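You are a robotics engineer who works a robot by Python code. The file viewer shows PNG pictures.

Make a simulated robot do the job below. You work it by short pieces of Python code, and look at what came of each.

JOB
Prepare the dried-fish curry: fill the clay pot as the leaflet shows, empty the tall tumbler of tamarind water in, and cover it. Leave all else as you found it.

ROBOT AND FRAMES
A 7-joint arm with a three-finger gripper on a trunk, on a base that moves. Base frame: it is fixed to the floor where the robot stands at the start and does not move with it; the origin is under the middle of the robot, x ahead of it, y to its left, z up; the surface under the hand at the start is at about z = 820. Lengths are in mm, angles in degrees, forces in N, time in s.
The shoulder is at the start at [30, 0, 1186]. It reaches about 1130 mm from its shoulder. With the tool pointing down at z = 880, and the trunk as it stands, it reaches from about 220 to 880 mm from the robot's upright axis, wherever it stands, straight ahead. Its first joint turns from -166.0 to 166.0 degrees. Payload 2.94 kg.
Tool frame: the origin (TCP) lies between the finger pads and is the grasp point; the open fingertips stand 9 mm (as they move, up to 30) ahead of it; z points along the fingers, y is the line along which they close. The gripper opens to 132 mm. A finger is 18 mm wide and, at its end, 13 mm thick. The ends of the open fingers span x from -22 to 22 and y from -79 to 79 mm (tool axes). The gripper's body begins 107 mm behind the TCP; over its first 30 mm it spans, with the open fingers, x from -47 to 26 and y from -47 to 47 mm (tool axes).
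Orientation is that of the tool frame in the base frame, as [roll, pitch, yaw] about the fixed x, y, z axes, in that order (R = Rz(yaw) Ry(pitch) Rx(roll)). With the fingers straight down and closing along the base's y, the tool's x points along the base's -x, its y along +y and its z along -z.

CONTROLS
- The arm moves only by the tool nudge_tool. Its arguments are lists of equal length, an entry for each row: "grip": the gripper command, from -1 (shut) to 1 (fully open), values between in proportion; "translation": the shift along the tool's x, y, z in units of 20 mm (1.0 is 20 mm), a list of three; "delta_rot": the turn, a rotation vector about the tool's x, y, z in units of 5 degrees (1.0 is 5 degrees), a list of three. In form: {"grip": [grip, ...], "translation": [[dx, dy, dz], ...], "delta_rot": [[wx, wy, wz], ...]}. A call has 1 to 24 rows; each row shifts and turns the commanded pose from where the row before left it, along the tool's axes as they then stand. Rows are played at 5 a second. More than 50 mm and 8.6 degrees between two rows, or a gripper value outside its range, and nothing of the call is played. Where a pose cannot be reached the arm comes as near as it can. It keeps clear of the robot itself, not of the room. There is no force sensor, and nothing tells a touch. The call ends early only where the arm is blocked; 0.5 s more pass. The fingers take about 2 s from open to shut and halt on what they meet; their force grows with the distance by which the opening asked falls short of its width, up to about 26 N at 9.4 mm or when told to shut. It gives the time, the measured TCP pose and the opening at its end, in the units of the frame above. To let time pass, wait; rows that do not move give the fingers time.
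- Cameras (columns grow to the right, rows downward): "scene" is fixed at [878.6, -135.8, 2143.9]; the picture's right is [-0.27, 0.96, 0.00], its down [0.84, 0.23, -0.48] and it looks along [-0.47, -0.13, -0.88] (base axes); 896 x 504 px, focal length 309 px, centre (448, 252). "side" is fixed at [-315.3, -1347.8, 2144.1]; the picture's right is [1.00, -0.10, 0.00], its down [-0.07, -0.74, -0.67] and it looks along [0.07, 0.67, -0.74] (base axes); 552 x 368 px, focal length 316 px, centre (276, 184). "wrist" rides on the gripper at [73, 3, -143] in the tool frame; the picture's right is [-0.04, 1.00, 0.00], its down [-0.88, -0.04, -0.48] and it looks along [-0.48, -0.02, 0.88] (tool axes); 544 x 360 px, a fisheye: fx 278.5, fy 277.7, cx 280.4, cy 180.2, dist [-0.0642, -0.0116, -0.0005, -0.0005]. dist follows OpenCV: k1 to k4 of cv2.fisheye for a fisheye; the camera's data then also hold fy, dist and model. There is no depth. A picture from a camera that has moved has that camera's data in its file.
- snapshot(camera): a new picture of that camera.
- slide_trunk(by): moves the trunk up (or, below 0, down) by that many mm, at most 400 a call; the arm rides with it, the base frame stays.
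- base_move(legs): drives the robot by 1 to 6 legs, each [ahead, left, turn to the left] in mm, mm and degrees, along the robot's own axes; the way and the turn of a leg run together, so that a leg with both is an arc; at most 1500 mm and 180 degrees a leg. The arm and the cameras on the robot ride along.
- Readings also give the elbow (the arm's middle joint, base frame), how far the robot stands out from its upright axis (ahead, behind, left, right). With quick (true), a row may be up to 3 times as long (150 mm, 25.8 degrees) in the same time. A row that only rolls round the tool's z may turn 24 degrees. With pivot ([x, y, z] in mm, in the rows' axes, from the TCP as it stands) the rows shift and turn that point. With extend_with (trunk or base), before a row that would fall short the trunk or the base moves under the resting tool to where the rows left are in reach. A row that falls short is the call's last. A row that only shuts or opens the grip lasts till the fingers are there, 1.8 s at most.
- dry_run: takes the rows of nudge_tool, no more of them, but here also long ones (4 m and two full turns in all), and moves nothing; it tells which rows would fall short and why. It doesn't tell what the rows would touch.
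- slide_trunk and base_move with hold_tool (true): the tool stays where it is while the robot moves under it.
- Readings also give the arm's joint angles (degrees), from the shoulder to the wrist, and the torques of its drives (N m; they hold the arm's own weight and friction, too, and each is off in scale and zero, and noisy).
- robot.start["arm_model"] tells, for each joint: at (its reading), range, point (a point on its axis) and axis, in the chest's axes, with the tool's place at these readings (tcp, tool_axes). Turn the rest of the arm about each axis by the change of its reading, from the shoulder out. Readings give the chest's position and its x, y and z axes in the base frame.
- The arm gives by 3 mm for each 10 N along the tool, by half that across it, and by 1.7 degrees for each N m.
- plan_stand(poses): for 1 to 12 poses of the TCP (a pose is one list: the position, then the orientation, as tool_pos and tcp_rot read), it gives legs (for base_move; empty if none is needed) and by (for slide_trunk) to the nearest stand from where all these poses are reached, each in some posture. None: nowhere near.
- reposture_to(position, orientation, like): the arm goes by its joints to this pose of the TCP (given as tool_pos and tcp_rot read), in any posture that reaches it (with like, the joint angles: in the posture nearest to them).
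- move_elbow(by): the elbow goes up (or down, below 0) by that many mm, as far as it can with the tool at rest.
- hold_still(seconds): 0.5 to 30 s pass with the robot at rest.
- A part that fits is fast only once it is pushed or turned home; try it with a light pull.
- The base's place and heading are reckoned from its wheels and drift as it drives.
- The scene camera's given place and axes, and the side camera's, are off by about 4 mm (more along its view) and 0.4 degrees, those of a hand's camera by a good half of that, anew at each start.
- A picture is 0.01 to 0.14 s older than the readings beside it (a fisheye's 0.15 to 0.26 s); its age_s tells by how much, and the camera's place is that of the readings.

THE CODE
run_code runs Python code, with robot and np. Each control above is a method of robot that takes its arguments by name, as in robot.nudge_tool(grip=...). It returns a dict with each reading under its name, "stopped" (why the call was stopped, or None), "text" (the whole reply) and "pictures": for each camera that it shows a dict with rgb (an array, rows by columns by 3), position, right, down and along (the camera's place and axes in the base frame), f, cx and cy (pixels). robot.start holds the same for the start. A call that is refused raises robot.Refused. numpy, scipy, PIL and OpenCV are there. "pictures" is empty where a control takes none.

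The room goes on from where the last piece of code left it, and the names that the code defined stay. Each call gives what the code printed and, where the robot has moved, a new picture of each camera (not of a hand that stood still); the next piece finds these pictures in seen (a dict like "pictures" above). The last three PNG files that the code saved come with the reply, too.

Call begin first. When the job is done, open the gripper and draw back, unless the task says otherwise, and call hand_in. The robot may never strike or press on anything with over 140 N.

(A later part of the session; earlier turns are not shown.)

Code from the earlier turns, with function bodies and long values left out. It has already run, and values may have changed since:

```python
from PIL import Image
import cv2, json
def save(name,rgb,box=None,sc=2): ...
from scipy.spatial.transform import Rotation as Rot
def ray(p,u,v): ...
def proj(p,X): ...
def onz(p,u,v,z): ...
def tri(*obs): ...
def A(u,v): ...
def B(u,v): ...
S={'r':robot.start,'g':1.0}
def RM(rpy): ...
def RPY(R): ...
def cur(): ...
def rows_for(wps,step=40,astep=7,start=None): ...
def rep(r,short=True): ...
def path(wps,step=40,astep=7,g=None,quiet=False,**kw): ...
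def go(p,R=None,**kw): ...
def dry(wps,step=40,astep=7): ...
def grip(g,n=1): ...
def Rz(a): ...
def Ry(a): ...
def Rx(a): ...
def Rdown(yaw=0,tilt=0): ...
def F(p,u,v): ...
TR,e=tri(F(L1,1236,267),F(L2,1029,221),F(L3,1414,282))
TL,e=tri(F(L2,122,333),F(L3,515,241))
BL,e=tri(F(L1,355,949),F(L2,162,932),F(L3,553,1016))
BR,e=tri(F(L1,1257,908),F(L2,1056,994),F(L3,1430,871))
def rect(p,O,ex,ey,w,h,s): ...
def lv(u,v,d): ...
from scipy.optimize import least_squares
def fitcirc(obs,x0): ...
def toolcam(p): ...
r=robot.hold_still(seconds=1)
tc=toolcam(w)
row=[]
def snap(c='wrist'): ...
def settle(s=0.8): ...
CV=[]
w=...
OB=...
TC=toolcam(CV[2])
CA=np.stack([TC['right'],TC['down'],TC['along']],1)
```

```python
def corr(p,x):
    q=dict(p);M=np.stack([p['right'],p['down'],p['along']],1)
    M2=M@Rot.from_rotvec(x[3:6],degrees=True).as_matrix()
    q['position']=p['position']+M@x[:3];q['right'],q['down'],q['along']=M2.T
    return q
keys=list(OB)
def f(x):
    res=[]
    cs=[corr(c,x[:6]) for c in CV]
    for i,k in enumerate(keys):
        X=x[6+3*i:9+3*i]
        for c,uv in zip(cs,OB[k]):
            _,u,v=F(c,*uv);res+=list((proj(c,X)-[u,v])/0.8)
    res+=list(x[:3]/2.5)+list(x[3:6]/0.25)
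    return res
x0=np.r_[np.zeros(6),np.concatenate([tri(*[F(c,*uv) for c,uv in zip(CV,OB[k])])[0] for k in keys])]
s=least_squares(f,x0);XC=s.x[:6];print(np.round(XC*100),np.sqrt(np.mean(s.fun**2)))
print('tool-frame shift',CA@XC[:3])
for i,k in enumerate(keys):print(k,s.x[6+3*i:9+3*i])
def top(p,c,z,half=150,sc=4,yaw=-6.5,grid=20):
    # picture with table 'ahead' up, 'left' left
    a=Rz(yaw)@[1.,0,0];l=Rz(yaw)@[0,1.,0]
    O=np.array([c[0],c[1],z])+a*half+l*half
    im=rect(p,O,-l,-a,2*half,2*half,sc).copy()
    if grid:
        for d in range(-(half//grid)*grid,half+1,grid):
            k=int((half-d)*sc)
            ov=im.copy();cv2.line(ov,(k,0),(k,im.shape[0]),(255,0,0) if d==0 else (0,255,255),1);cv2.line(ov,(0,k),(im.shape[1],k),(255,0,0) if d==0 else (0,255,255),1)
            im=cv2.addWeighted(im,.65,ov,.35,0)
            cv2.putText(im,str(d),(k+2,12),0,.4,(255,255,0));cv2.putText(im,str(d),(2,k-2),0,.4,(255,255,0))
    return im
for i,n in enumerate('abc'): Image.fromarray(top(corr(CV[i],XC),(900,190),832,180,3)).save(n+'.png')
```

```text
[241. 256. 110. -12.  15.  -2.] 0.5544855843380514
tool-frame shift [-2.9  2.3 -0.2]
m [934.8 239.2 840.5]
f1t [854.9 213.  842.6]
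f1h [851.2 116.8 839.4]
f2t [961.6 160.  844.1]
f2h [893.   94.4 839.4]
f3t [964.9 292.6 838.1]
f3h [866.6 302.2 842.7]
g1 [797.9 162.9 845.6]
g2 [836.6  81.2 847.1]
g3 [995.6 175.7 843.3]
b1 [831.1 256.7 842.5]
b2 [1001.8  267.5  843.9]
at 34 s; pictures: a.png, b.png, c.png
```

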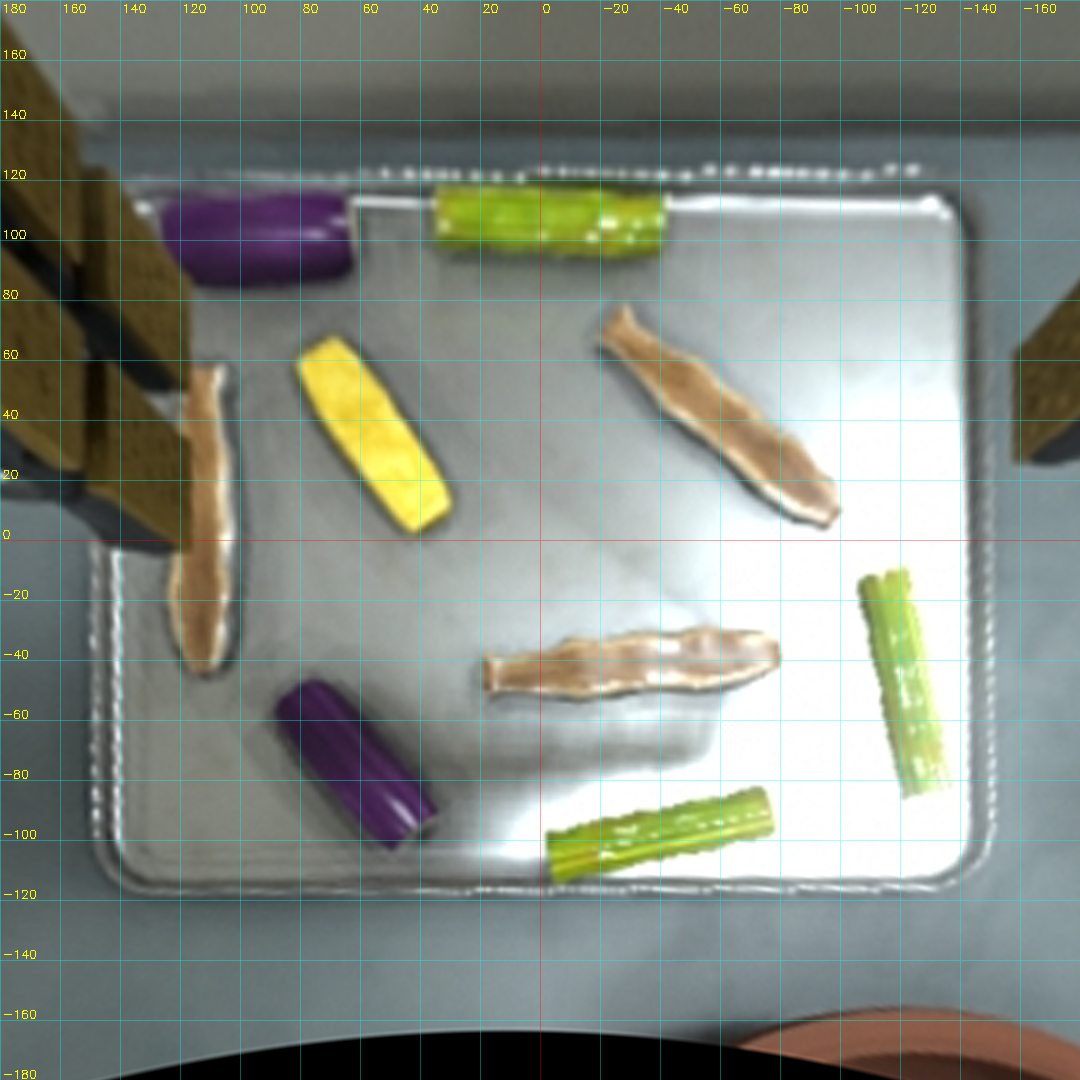

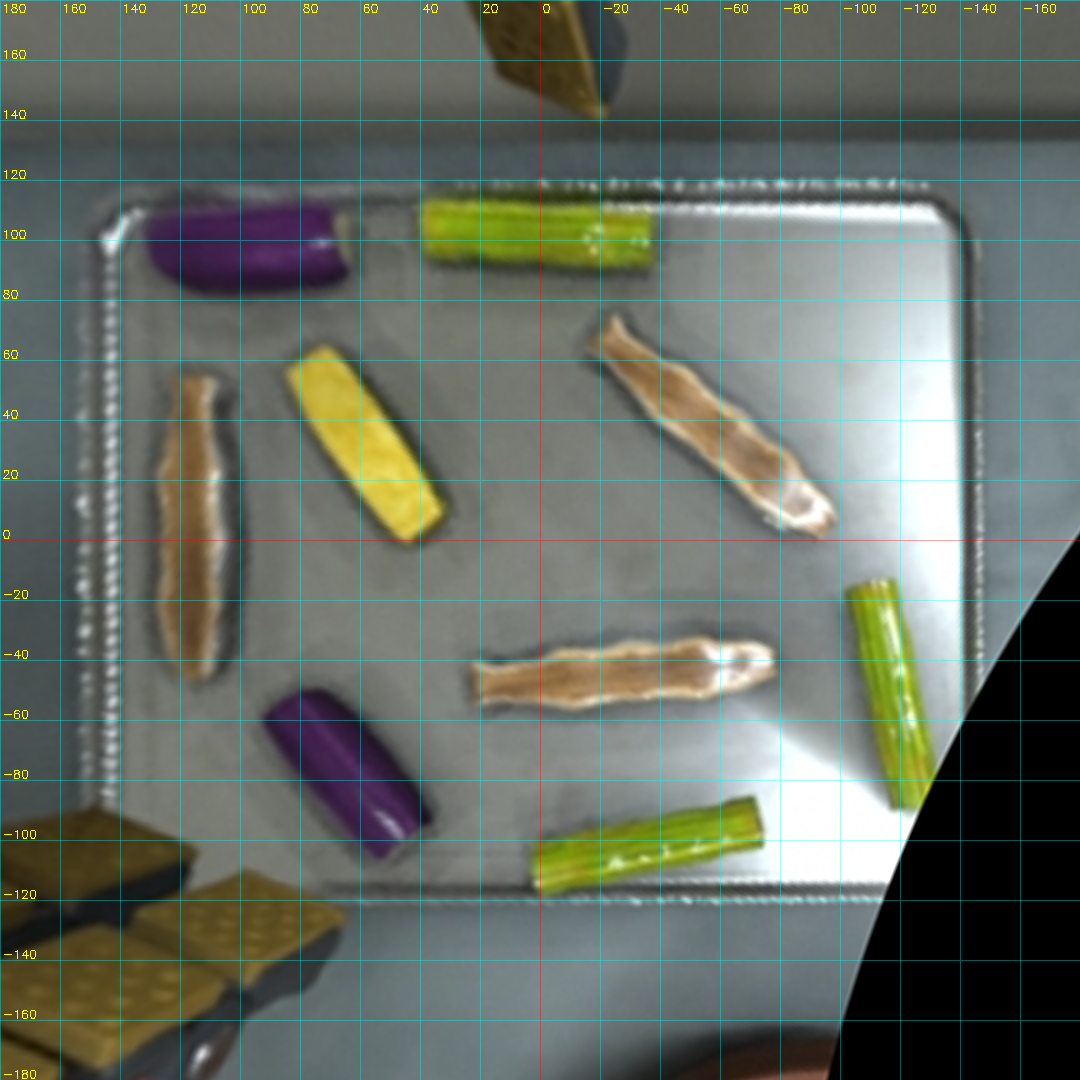

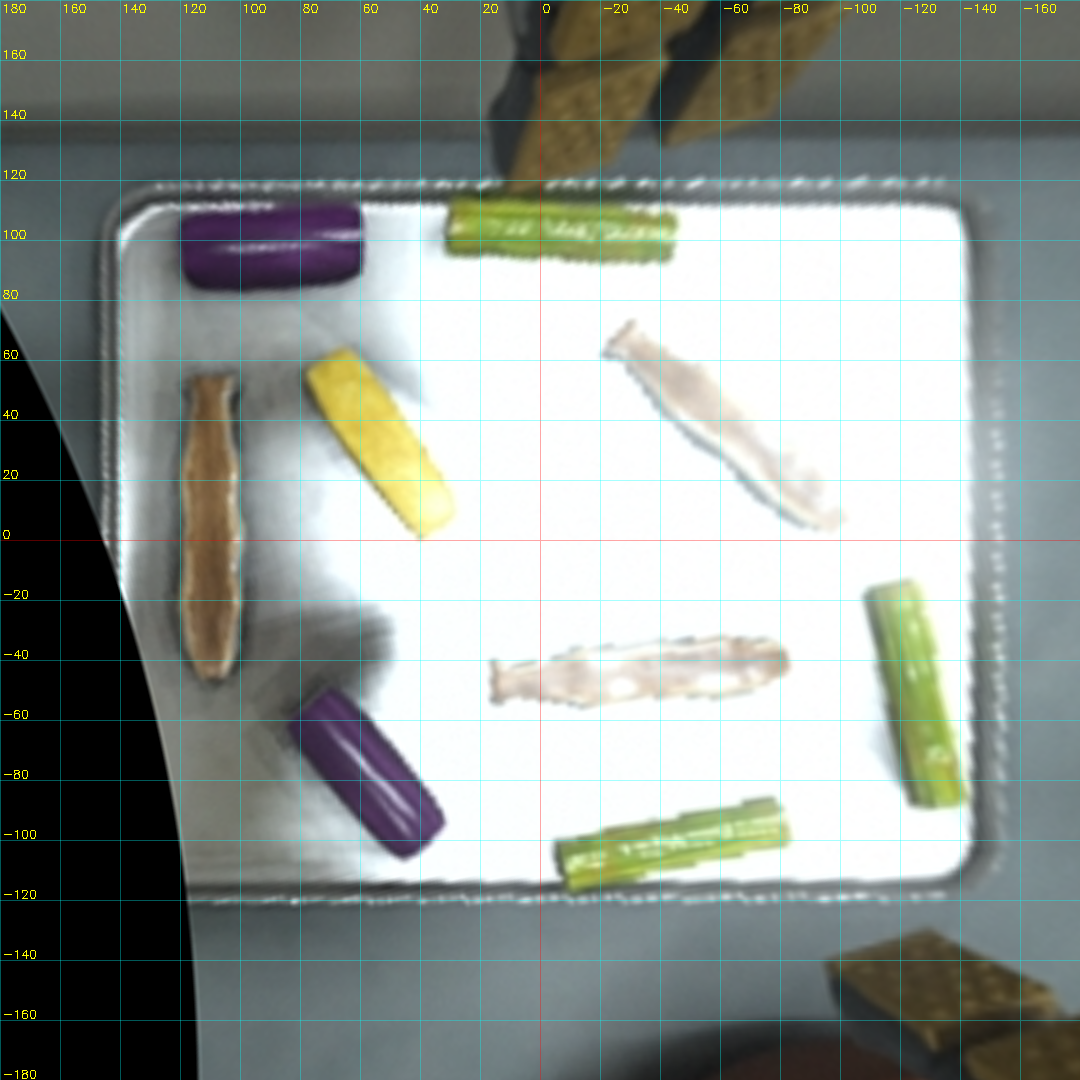

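```python
ZP={'m':829,'f1t':830,'f1h':830,'f2t':830,'f2h':830,'f3t':830,'f3h':830,'g1':832,'g2':832,'g3':832,'b1':831,'b2':831}
def f2(x): return f(x)+[(x[6+3*i+2]-ZP[k])/1.5 for i,k in enumerate(keys)]
s=least_squares(f2,x0);XC=s.x[:6];print(np.round(XC*100),np.sqrt(np.mean(s.fun**2)))
print('tool-frame shift',CA@XC[:3])
for i,k in enumerate(keys):print(k,s.x[6+3*i:9+3*i])
def snap(c='wrist'):
    p=robot.snapshot(camera=c)['pictures'][c]
    if c=='wrist':
        p=corr(p,XC);p['tp'],p['tR']=cur()
    return p
# low oblique looks at the far rim and the tumbler
go([900,190,960],Rdown(-80,0),quiet=True)
go([930,150,960],Rdown(-96.5,25));settle();W1=snap()
save('a.png',W1['rgb'][::-1,::-1],None,3)
```

```text
[233. -33. 108.  -4.  16.  -3.] 0.6008720526260793
tool-frame shift [-0.3  2.3  1.1]
m [936.4 241.1 828.9]
f1t [854.  214.1 830.3]
f1h [850.  114.9 829.3]
f2t [964.9 159.1 830.6]
f2h [893.   91.9 829.4]
f3t [966.5 295.5 829.1]
f3h [866.1 306.5 830.3]
g1 [794.9 162.1 832.6]
g2 [835.   76.9 832.9]
g3 [999.2 175.5 831.9]
b1 [829.3 259.2 831. ]
b2 [1006.2  270.6  831.2]
t 37.5 pos [931.0, 150.8, 960.4] rot [179.7, 24.9, 83.2] gap 131.7 q [-10.6, 53.8, 7.5, 59.2, -25.7, 68.8, 118.8] stop None
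at 38 s; pictures: scene, wrist, side, a.png
```

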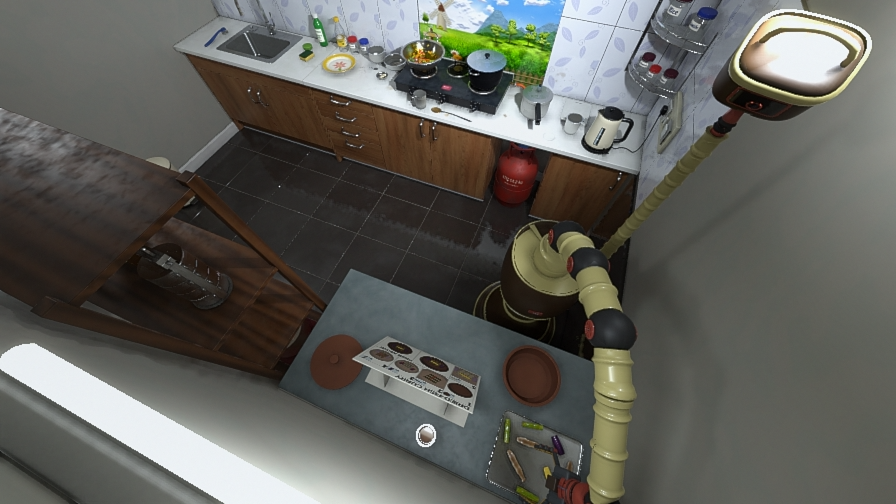

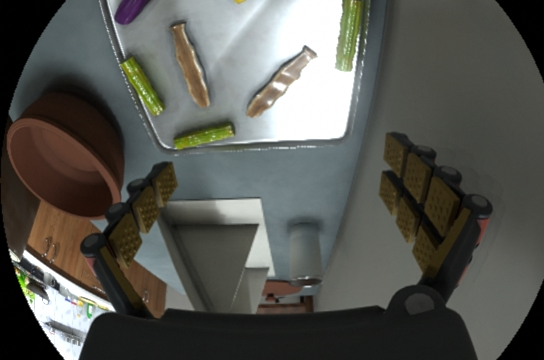

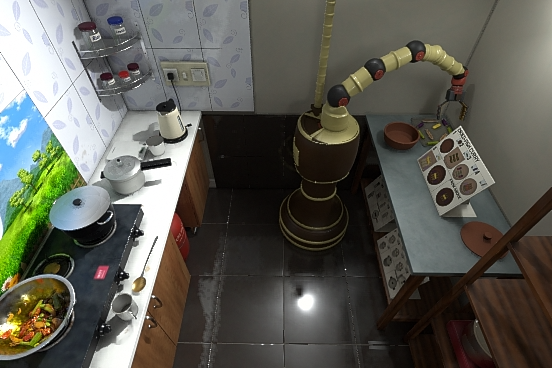

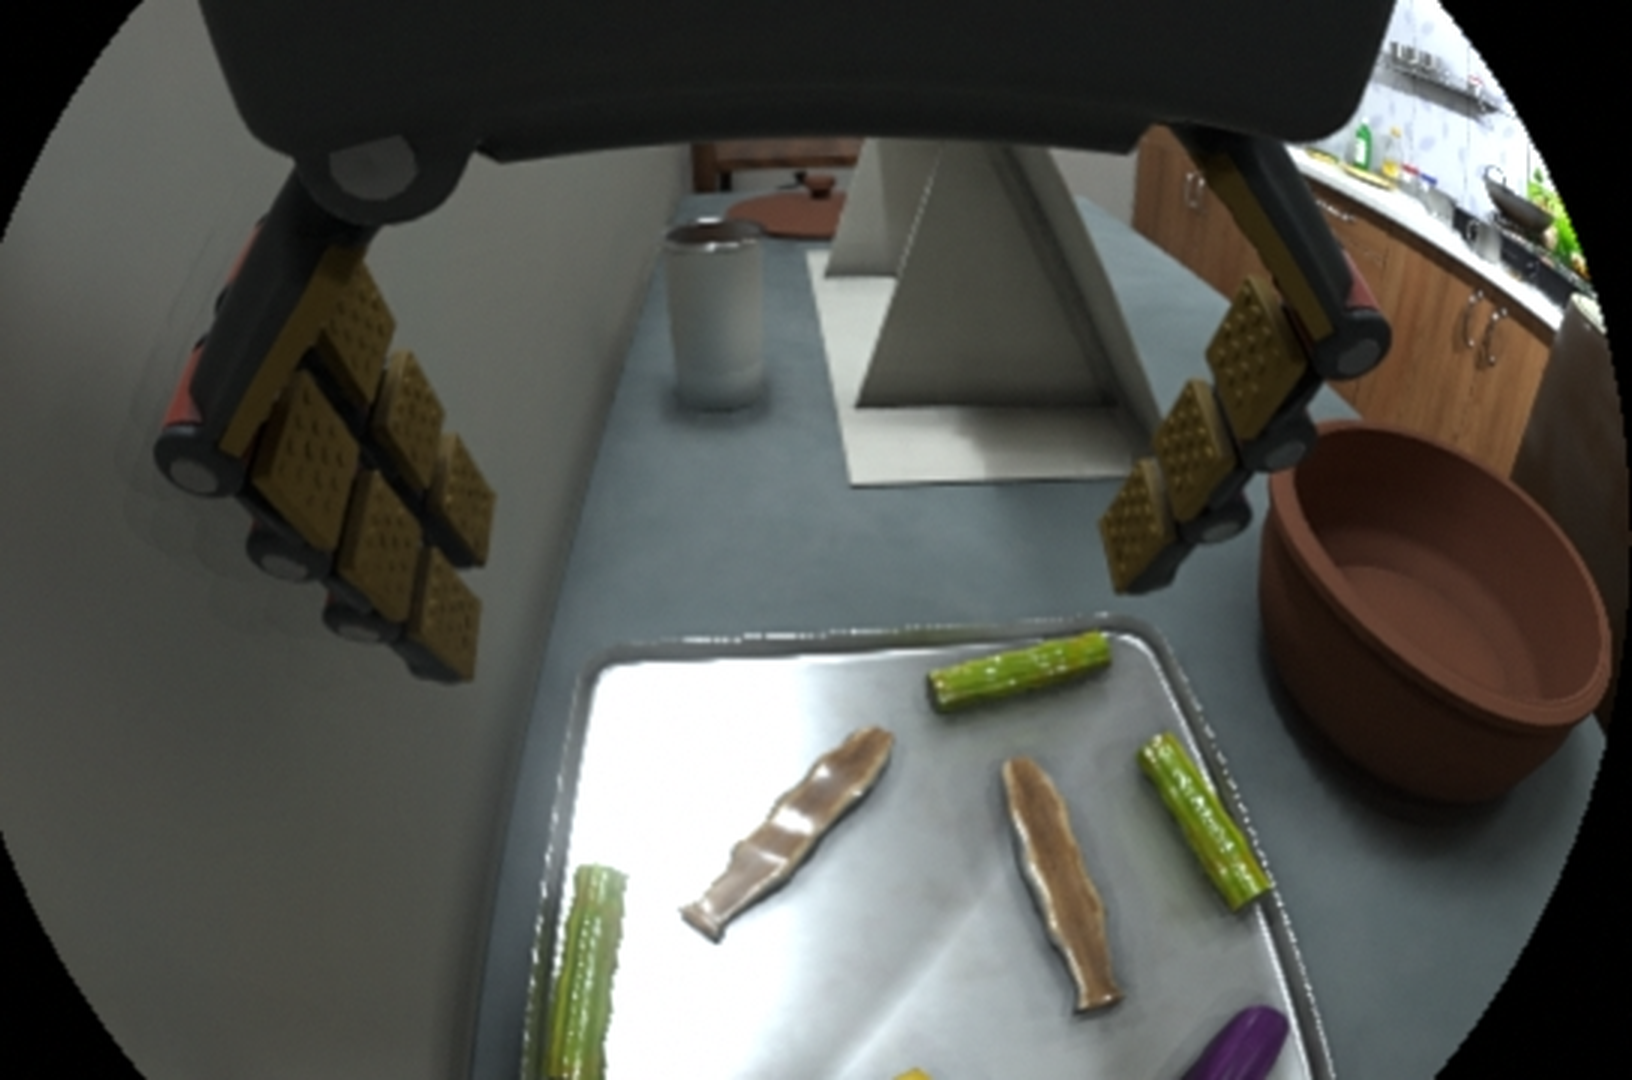

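```python
TY=-6.5;TO=np.array([900,190,0.])
def Wd(a,l,z): return TO+Rz(TY)@np.array([a,l,0.])+[0,0,z]
def Tb(p): return Rz(-TY)@(np.asarray(p,float)-TO)
def RT(yaw=0,tilt=0): return Rdown(TY+yaw,tilt)
C0,C1,C2=[corr(c,XC) for c in CV]
def tT(*o):
    X,e=tri(*o);return Tb(X),e
print('tumbler rim centre',tT(F(W1,714,234),F(C0,1498,403)))
print('leaf base corner',tT(F(W1,850,485),F(C0,1312,629),F(C2,879,264)))
print('strut foot',tT(F(W1,857,405),F(C0,1420,634),F(C2,919,183)))
print('f1t',tT(F(W1,1099,1003),F(C0,706,782),F(C1,678,700),F(C2,858,801)))
print('f2t',tT(F(W1,699,925),F(C0,803,511),F(C1,986,666),F(C2,603,630)))
print('g2',tT(F(W1,1019,671),F(C0,1063,767),F(C1,827,1017),F(C2,932,492)))
print('g1',tT(F(W1,1204,821),F(C0,868,910),F(C1,612,885),F(C2,1018,687)))
print('table back edge',[Tb(onz(*F(W1,u,v),820)) for u,v in [(470,1050),(530,700),(600,420),(682,200)]])
print('table back edge',[Tb(onz(*F(C1,u,v),820)) for u,v in [(875,288),(1100,570),(1350,1030)]])
print('wall corner',tT(F(C1,852,272),F(C2,322,1035)))
for z in (828,832,836):
    print(z,'far rim',[Tb(onz(*F(c,u,v),z))[0].round(1) for c,u,v in [(C0,930,415),(C1,1160,745),(C2,430,770),(W1,548,880)]],'right rim',[Tb(onz(*F(c,u,v),z))[1].round(1) for c,u,v in [(C0,1125,740),(C2,800,412),(W1,780,635)]])
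for u,v in [(662,240),(767,232)]:
    print([Tb(onz(*F(W1,u,v),z)) for z in (925,930,935)])
for u,v in [(677,392),(762,390),(720,408)]:
    print(Tb(onz(*F(W1,u,v),820)))
print('leaflet',Tb(TL),Tb(TR),Tb(BL),Tb(BR),'pot',Tb([633,119,900]),'robot',Tb([145,119,0]))
```

```text
tumbler rim centre (array([  68.6, -381.4,  928.7]), [0.5, 0.5])
leaf base corner (array([  -0.1, -272. ,  821.2]), [0.8, 0.5, 1.3])
strut foot (array([ -12.3, -352.8,  825.5]), [0.9, 0.2, 0.9])
f1t (array([-48. ,  18.3, 830.3]), [1.6, 0.1, 0.7, 1.1])
f2t (array([ 68.1, -23.3, 831. ]), [0.6, 0.5, 0.1, 0.9])
g2 (array([ -51.2, -119.9,  833.5]), [1.8, 0.3, 1.2, 0.5])
g1 (array([-101. ,  -39.7,  833.4]), [0.7, 0.6, 0.5, 0.9])
table back edge [array([140.1,  22.9, 820. ]), array([ 141.6, -128.6,  820. ]), array([ 146.1, -361.3,  820. ]), array([ 142.4, -965.5,  820. ])]
table back edge [array([136.8, 190.9, 820. ]), array([145.1,  -7.1, 820. ]), array([ 144.7, -278.9,  820. ])]
wall corner (array([122.3, 186.7, 844.9]), [4.2, 4.2])
828 far rim [np.float64(121.4), np.float64(118.9), np.float64(120.6), np.float64(118.7)] right rim [np.float64(-151.1), np.float64(-151.6), np.float64(-154.2)]
832 far rim [np.float64(118.4), np.float64(116.7), np.float64(118.6), np.float64(117.3)] right rim [np.float64(-149.3), np.float64(-148.7), np.float64(-149.9)]
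836 far rim [np.float64(115.4), np.float64(114.6), np.float64(116.6), np.float64(115.9)] right rim [np.float64(-147.5), np.float64(-145.8), np.float64(-145.7)]
[array([ 100.6, -390.8,  925. ]), array([  98.3, -372.7,  930. ]), array([  96.1, -354.6,  935. ])]
[array([  38.2, -395.3,  925. ]), array([  38.3, -377. ,  930. ]), array([  38.4, -358.8,  935. ])]
[ 100.2 -394.   820. ]
[  45.1 -390.7  820. ]
[  71.3 -368.1  820. ]
leaflet [ -39.5 -268.7 1084.8] [ -40.8 -692.7 1087.8] [-191.2 -271.2  822.6] [-193.1 -693.   826.8] pot [-257.2 -100.8  900. ] robot [-742.1 -156.     0. ]
at 38 s; pictures: none, as the robot has not moved
```

```python
def G(gap): return float(np.clip(gap/66.0-1,-1,1))
def tp():
    p,R=cur();return Tb(p)
def fine(p,R,step=25,astep=6,n=2,tol=1.0,g=None):
    r=go(p,R,step=step,astep=astep,quiet=True,g=g)
    if r['stopped']: return r
    for i in range(n):
        settle(0.5);q,Q=cur()
        if np.linalg.norm(q-p)<tol and np.degrees(Rot.from_matrix(Q.T@R).magnitude())<0.7:break
        r=go(p,R,quiet=True)
    q,Q=cur();print('at',Tb(q),'err',q-p,'rot',S['r']['tcp_rot'],'gap',S['r']['finger_gap'],'q',S['r']['joint angles']);return S['r']
def rel(d,n=1,g=None):
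    # shift in base axes, without using the position reading
    if g is not None:S['g']=g
    p,R=cur();t=(R.T@np.asarray(d,float)/n/20).tolist()
    r=robot.nudge_tool(grip=[S['g']]*n,translation=[t]*n,delta_rot=[[0,0,0]]*n);S['r']=r
    if r['stopped']:print(r['text'])
    return r
def relT(a,l,z,n=1,g=None): return rel(Rz(TY)@[a,l,z],n,g)
grip(G(34))
fine(Wd(3,-5,900),RT(-90))
fine(Wd(3,-5,864),RT(-90),step=15)
for i in range(9):
    r=rel([0,0,-2]);r=settle(.5);print(862-2*i,tp(),r['tcp_rot'],r['joint torques'],r['finger_gap'])
    if i==0:t0=np.array(r['joint torques'])
    if r['joint torques'][1]-t0[1]>7:break
w=snap();save('a.png',w['rgb'][::-1,::-1],None,3)
rel([0,0,20],2)
```

```text
t 41.1 pos [931.1, 150.9, 961.2] rot [-179.9, 25.3, 83.3] gap 34.0 q [-10.7, 54.0, 7.4, 58.9, -25.8, 69.4, 118.7] stop None
at [  3.2  -4.1 898.9] err [ 0.3  0.9 -1.1] rot [-180.0, -0.4, 83.7] gap 34.0 q [-5.0, 47.2, 13.4, 69.5, 0.7, 49.5, 100.9]
at [  2.   -5.  863.7] err [-1.   0.1 -0.3] rot [-179.8, -0.3, 83.7] gap 34.0 q [-5.0, 49.9, 14.2, 68.2, 0.5, 47.4, 101.0]
862 [  3.1  -6.3 862.4] [-179.8, -0.3, 83.7] [0.18, -37.62, -23.0, -11.33, 0.21, -0.18, 0.35] 34.0
860 [  3.4  -6.2 859.9] [-179.8, -0.3, 83.7] [0.14, -37.06, -23.19, -11.52, 0.17, -0.16, 0.4] 34.0
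858 [  1.3  -5.3 857.7] [-179.8, -0.3, 83.7] [0.43, -37.54, -23.0, -11.39, 0.15, -0.17, 0.34] 34.0
856 [  2.9  -4.6 855.3] [-179.8, -0.3, 83.7] [0.71, -37.31, -23.07, -11.24, 0.17, -0.16, 0.33] 34.0
854 [  2.9  -5.1 853.8] [-179.9, -0.2, 83.7] [0.3, -36.82, -22.41, -11.33, 0.09, -0.08, 0.39] 34.0
852 [  3.4  -5.1 853.7] [-179.9, -0.2, 83.7] [0.69, -34.95, -21.39, -10.51, 0.07, -0.4, 0.36] 33.6
850 [  3.4  -5.  853.7] [-180.0, -0.1, 83.5] [0.04, -32.66, -19.49, -9.83, 0.32, -0.43, 0.4] 33.6
848 [  3.7  -4.8 853.7] [-180.0, -0.1, 83.5] [-0.98, -30.05, -18.32, -9.27, 0.44, -0.84, 0.38] 34.0
at 57 s; pictures: scene, wrist, side, a.png
```

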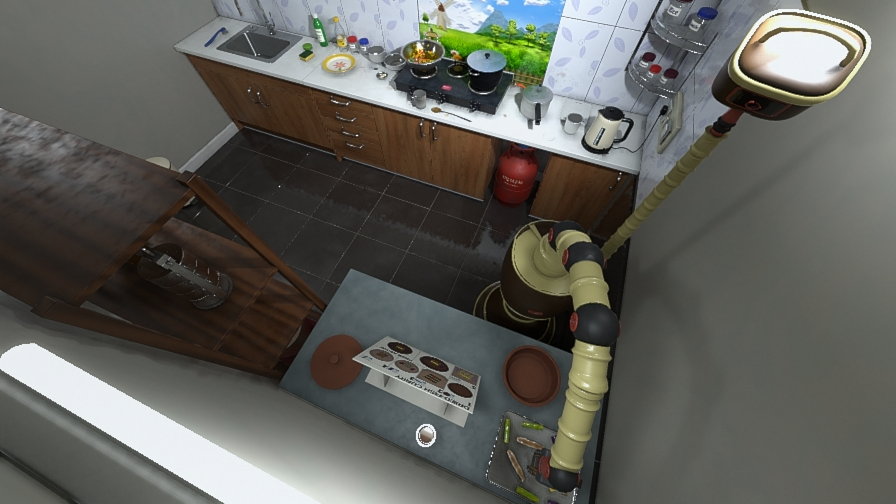

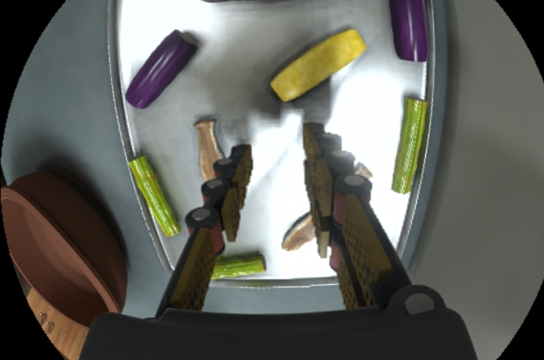

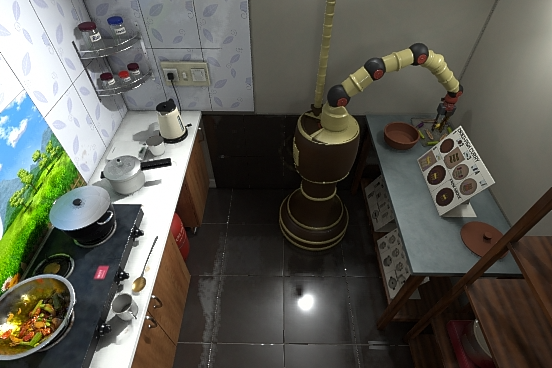

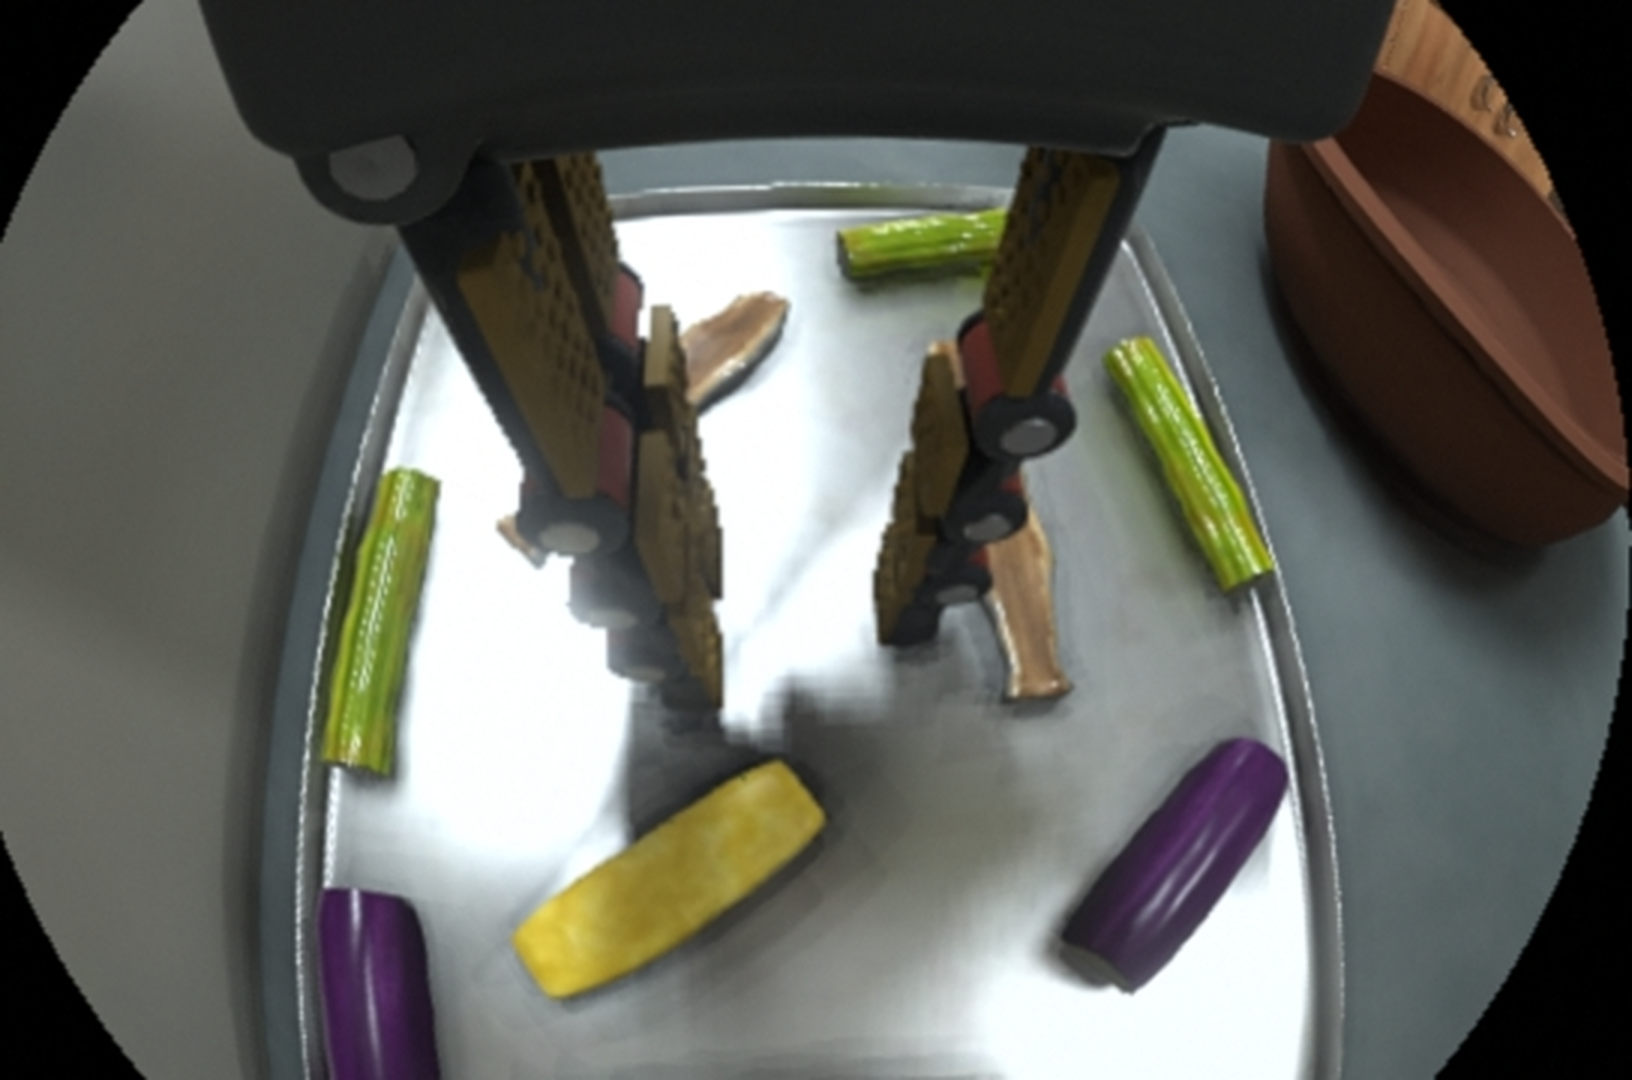

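```python
W2=w
Image.fromarray(top(W2,(900,190),832,160,4)).save('a.png')
print('tips',Tb(onz(*F(W2,722,706),824.5)),Tb(onz(*F(W2,880,644),824.5)),Tb(W2['tp']))
print('m',tT(F(W2,670,878),F(C0,620,598),F(C1,815,552),F(C2,631,838)))
print('f1t',tT(F(W2,1038,690),F(C0,706,782),F(C1,678,700),F(W1,1099,1003)))
print('g1',tT(F(W2,1188,464),F(C0,868,910),F(C1,612,885),F(C2,1018,687),F(W1,1204,821)))
for z in (830,832,834,836):print(z,'rim far',Tb(onz(*F(W2,320,650),z)),'near',Tb(onz(*F(W2,1282,560),z)),'right',Tb(onz(*F(W2,800,184),z)))
print('floor edge right',Tb(onz(*F(W2,750,210),824.5)),'near',Tb(onz(*F(W2,1275,650),824.5)),'far',Tb(onz(*F(W2,333,830),824.5)))
```

```text
tips [ 20.9  14.9 824.5] [-14.    2.  824.5] [  3.7  -4.8 853.7]
m (array([ 30.5,  54.3, 829.8]), [1.7, 0.1, 0.9, 1.1])
f1t (array([-47.5,  17.9, 830.8]), [1.0, 0.7, 1.3, 0.9])
g1 (array([-101.1,  -39.8,  832. ]), [1.2, 0.7, 0.8, 1.0, 0.9])
830 rim far [119.8   3.8 830. ] near [-122.7  -10.6  830. ] right [  -3.7 -152.6  830. ]
832 rim far [118.5   4.6 832. ] near [-121.1   -9.7  832. ] right [  -3.6 -149.9  832. ]
834 rim far [117.1   5.4 834. ] near [-119.5   -8.8  834. ] right [  -3.4 -147.3  834. ]
836 rim far [115.8   6.1 836. ] near [-117.9   -7.8  836. ] right [  -3.3 -144.7  836. ]
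floor edge right [  12.7 -146.1  824.5] near [-116.4   11.9  824.5] far [113.4  47.2 824.5]
at 57 s; pictures: a.png
```

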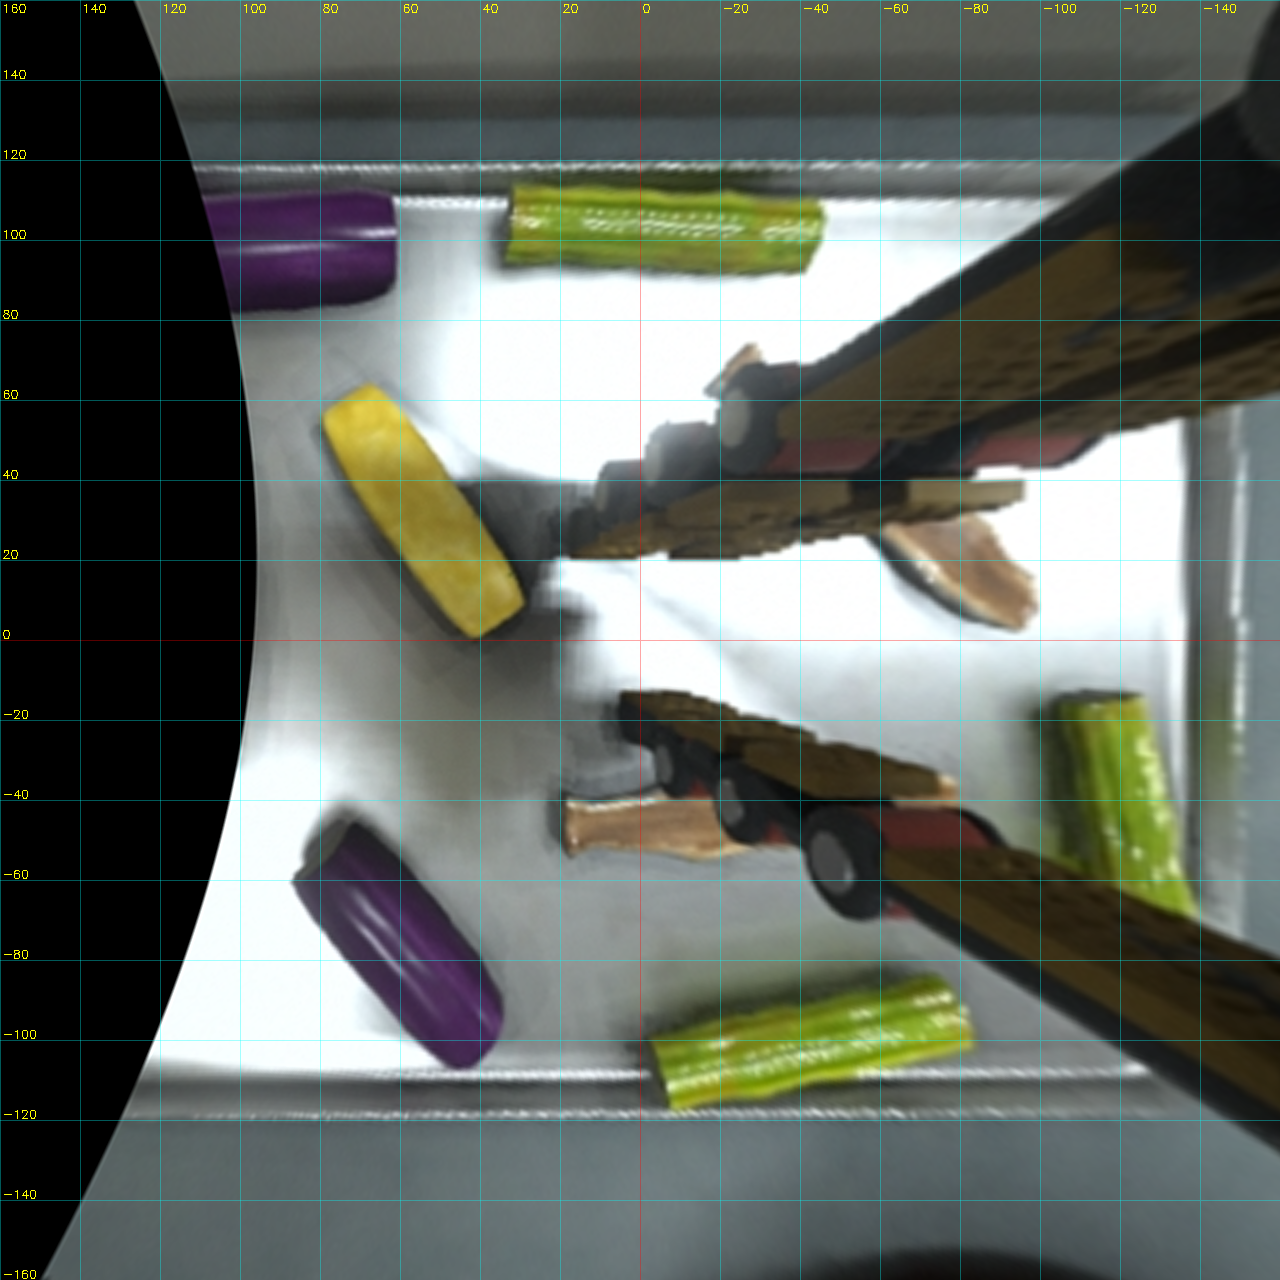

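```python
def ov(w,z,half=70,sc=6,name='a.png',c=None,gap=None):
    # top view at height z, in the hand's heading, with the fingers' footprints
    p,R=w['tp'],w['tR']
    yaw=np.degrees(np.arctan2(-R[0,1],R[1,1]))
    t=p+R[:,2]*29.5
    if c is None:c=t
    im=top(w,c,z,half,sc,yaw,10)
    a=Rz(yaw)@[1.,0,0];l=Rz(yaw)@[0,1.,0]
    gp=S['r']['finger_gap'] if gap is None else gap
    for x0,x1,y0,y1 in [(-22,-4,gp/2,gp/2+13),(4,22,gp/2,gp/2+13),(-9,9,-gp/2-13,-gp/2)]:
        pts=[t+R[:,0]*x+R[:,1]*y-np.array([c[0],c[1],0]) for x,y in[(x0,y0),(x1,y0),(x1,y1),(x0,y1)]]
        cv2.polylines(im,[np.int32([[(half-q@l)*sc,(half-q@a)*sc] for q in pts])],True,(255,0,255),1)
    Image.fromarray(im).save(name);return im
def hand(da,dl,dz=0,n=1,g=None):
    p,R=cur();yaw=np.degrees(np.arctan2(-R[0,1],R[1,1]));return rel(Rz(yaw)@[da,dl,dz],n,g)
go(Wd(3,-5,905),None,quiet=True)
fine(Wd(-50,-119,895),RT(12),g=G(36))
w=snap();ov(w,833);
```

```text
at [ -51.  -118.8  896. ] err [-1.   0.3  1. ] rot [179.7, 0.0, -174.7] gap 35.8 q [3.7, 38.1, 19.6, 80.4, 0.5, 41.6, -9.6]
at 64 s; pictures: scene, wrist, side, a.png
```

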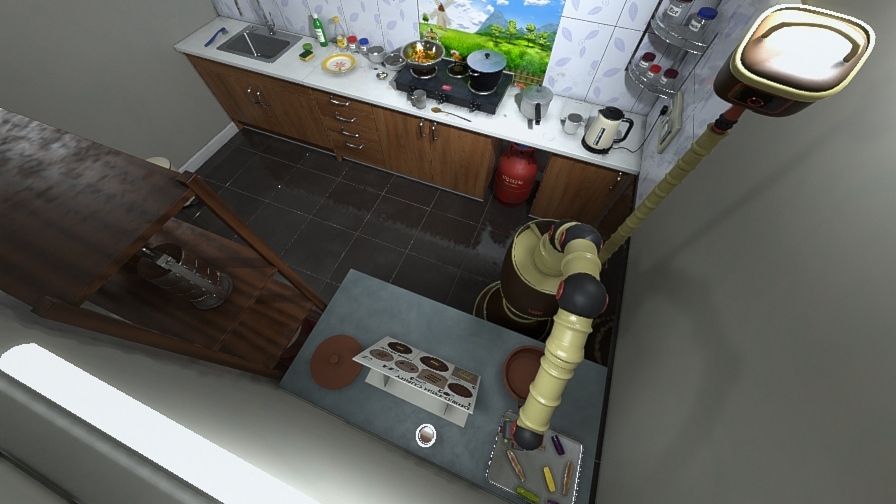

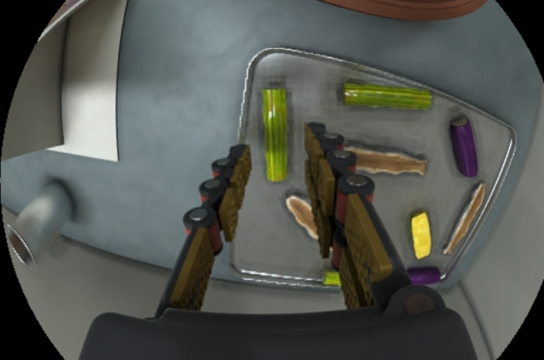

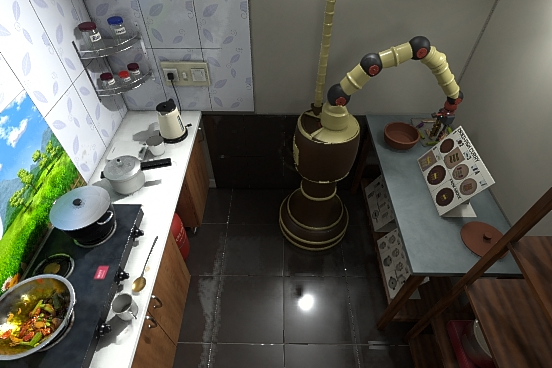

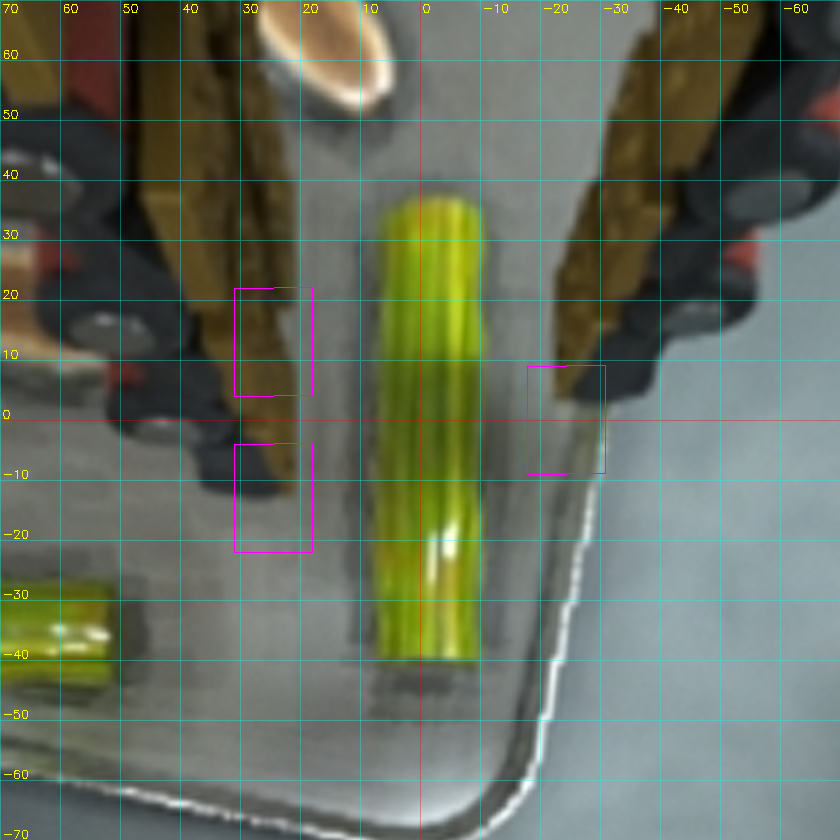

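```python
def down_to(z,step=10,th=3.0,verbose=True):
    # straight down, slowly, watching the shoulder torque
    r=settle(.5);t0=r['joint torques'][1];z0=cur()[0][2]
    d=z0-z
    if d>8:
        rel([0,0,-(d-6)],max(1,int(np.ceil((d-6)/step))));r=settle(.5);zc=z+6
        if r['joint torques'][1]-t0>th+1.5 and cur()[0][2]>zc+2:
            print('touch early',tp(),r['joint torques'][1]-t0);return False
        t0=r['joint torques'][1]
    else: zc=z0
    while zc>z+.1:
        s=min(2,zc-z);rel([0,0,-s]);zc-=s;r=settle(.5)
        if r['joint torques'][1]-t0>th:
            print('touch',tp(),'cmd',zc,r['joint torques'][1]-t0);return False
    if verbose:print('down',tp(),'dT',round(r['joint torques'][1]-t0,1))
    return True
hand(-1,1,0,g=G(26));grip(G(26))
ok=down_to(857)
w=snap();ov(w,833);
```

```text
t 65.5 pos [834.2, 78.4, 894.5] rot [179.5, 0.4, -174.5] gap 26.1 q [3.7, 37.7, 19.8, 80.9, 0.7, 40.9, -9.8] stop None
down [ -53.1 -119.   858.1] dT -0.5
at 72 s; pictures: scene, wrist, side, a.png
```

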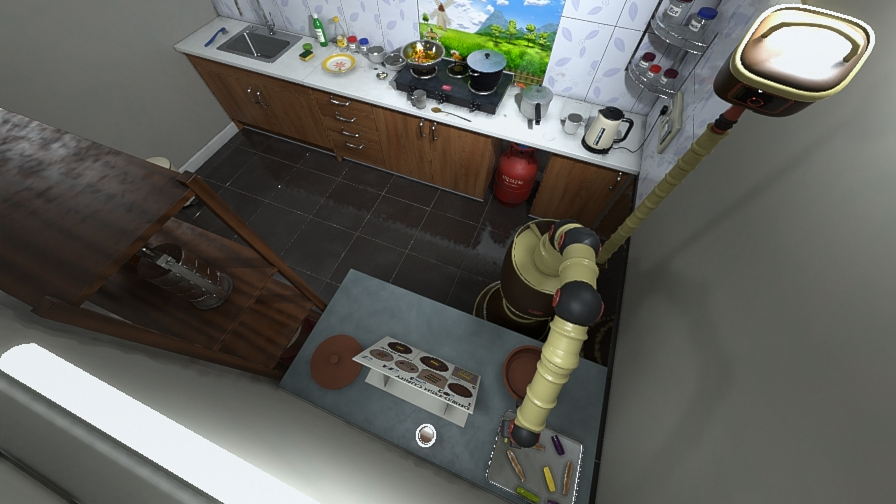

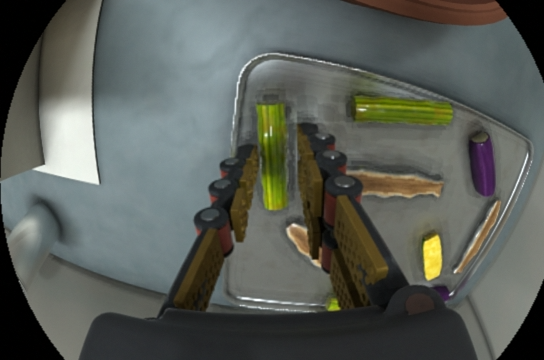

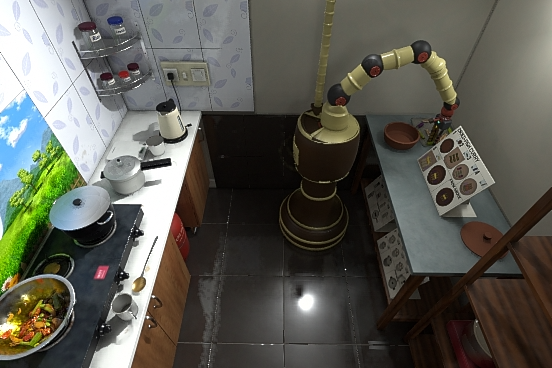

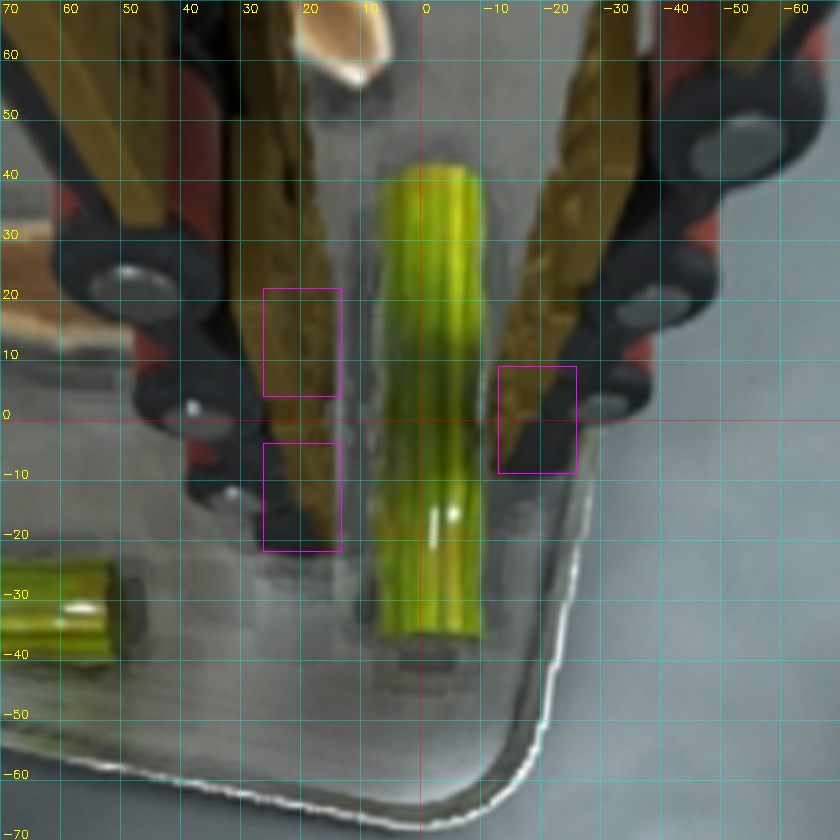

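```python
hand(2.5,0,-1.5);grip(G(11));settle(.5);print(S['r']['finger_gap'],tp())
rel([0,0,30],3);w=snap();save('b.png',w['rgb'][::-1,::-1],None,2)
PA,PL=-257.2,-100.8
p=tp()
path([(Wd(p[0],p[1],965),None)],step=30,quiet=True)
fine(Wd(PA,PL,965),RT(-90),step=30)
w=snap();P1=w;save('a.png',w['rgb'][::-1,::-1],None,3)
Image.fromarray(top(w,Wd(PA,PL,0),899,130,4,grid=10)).save('c.png')
```

```text
t 73.0 pos [837.5, 78.8, 856.3] rot [179.7, 0.2, -174.6] gap 16.5 q [3.7, 41.1, 20.9, 79.2, 0.7, 38.3, -9.7] stop None
16.5 [ -49.5 -117.7  856.2]
at [-257.  -100.5  965.3] err [0.3 0.2 0.3] rot [-179.9, 0.0, 83.6] gap 16.5 q [0.0, 8.5, 27.9, 111.6, 0.1, 31.9, 96.2]
at 82 s; pictures: scene, wrist, side, b.png, a.png, c.png
```

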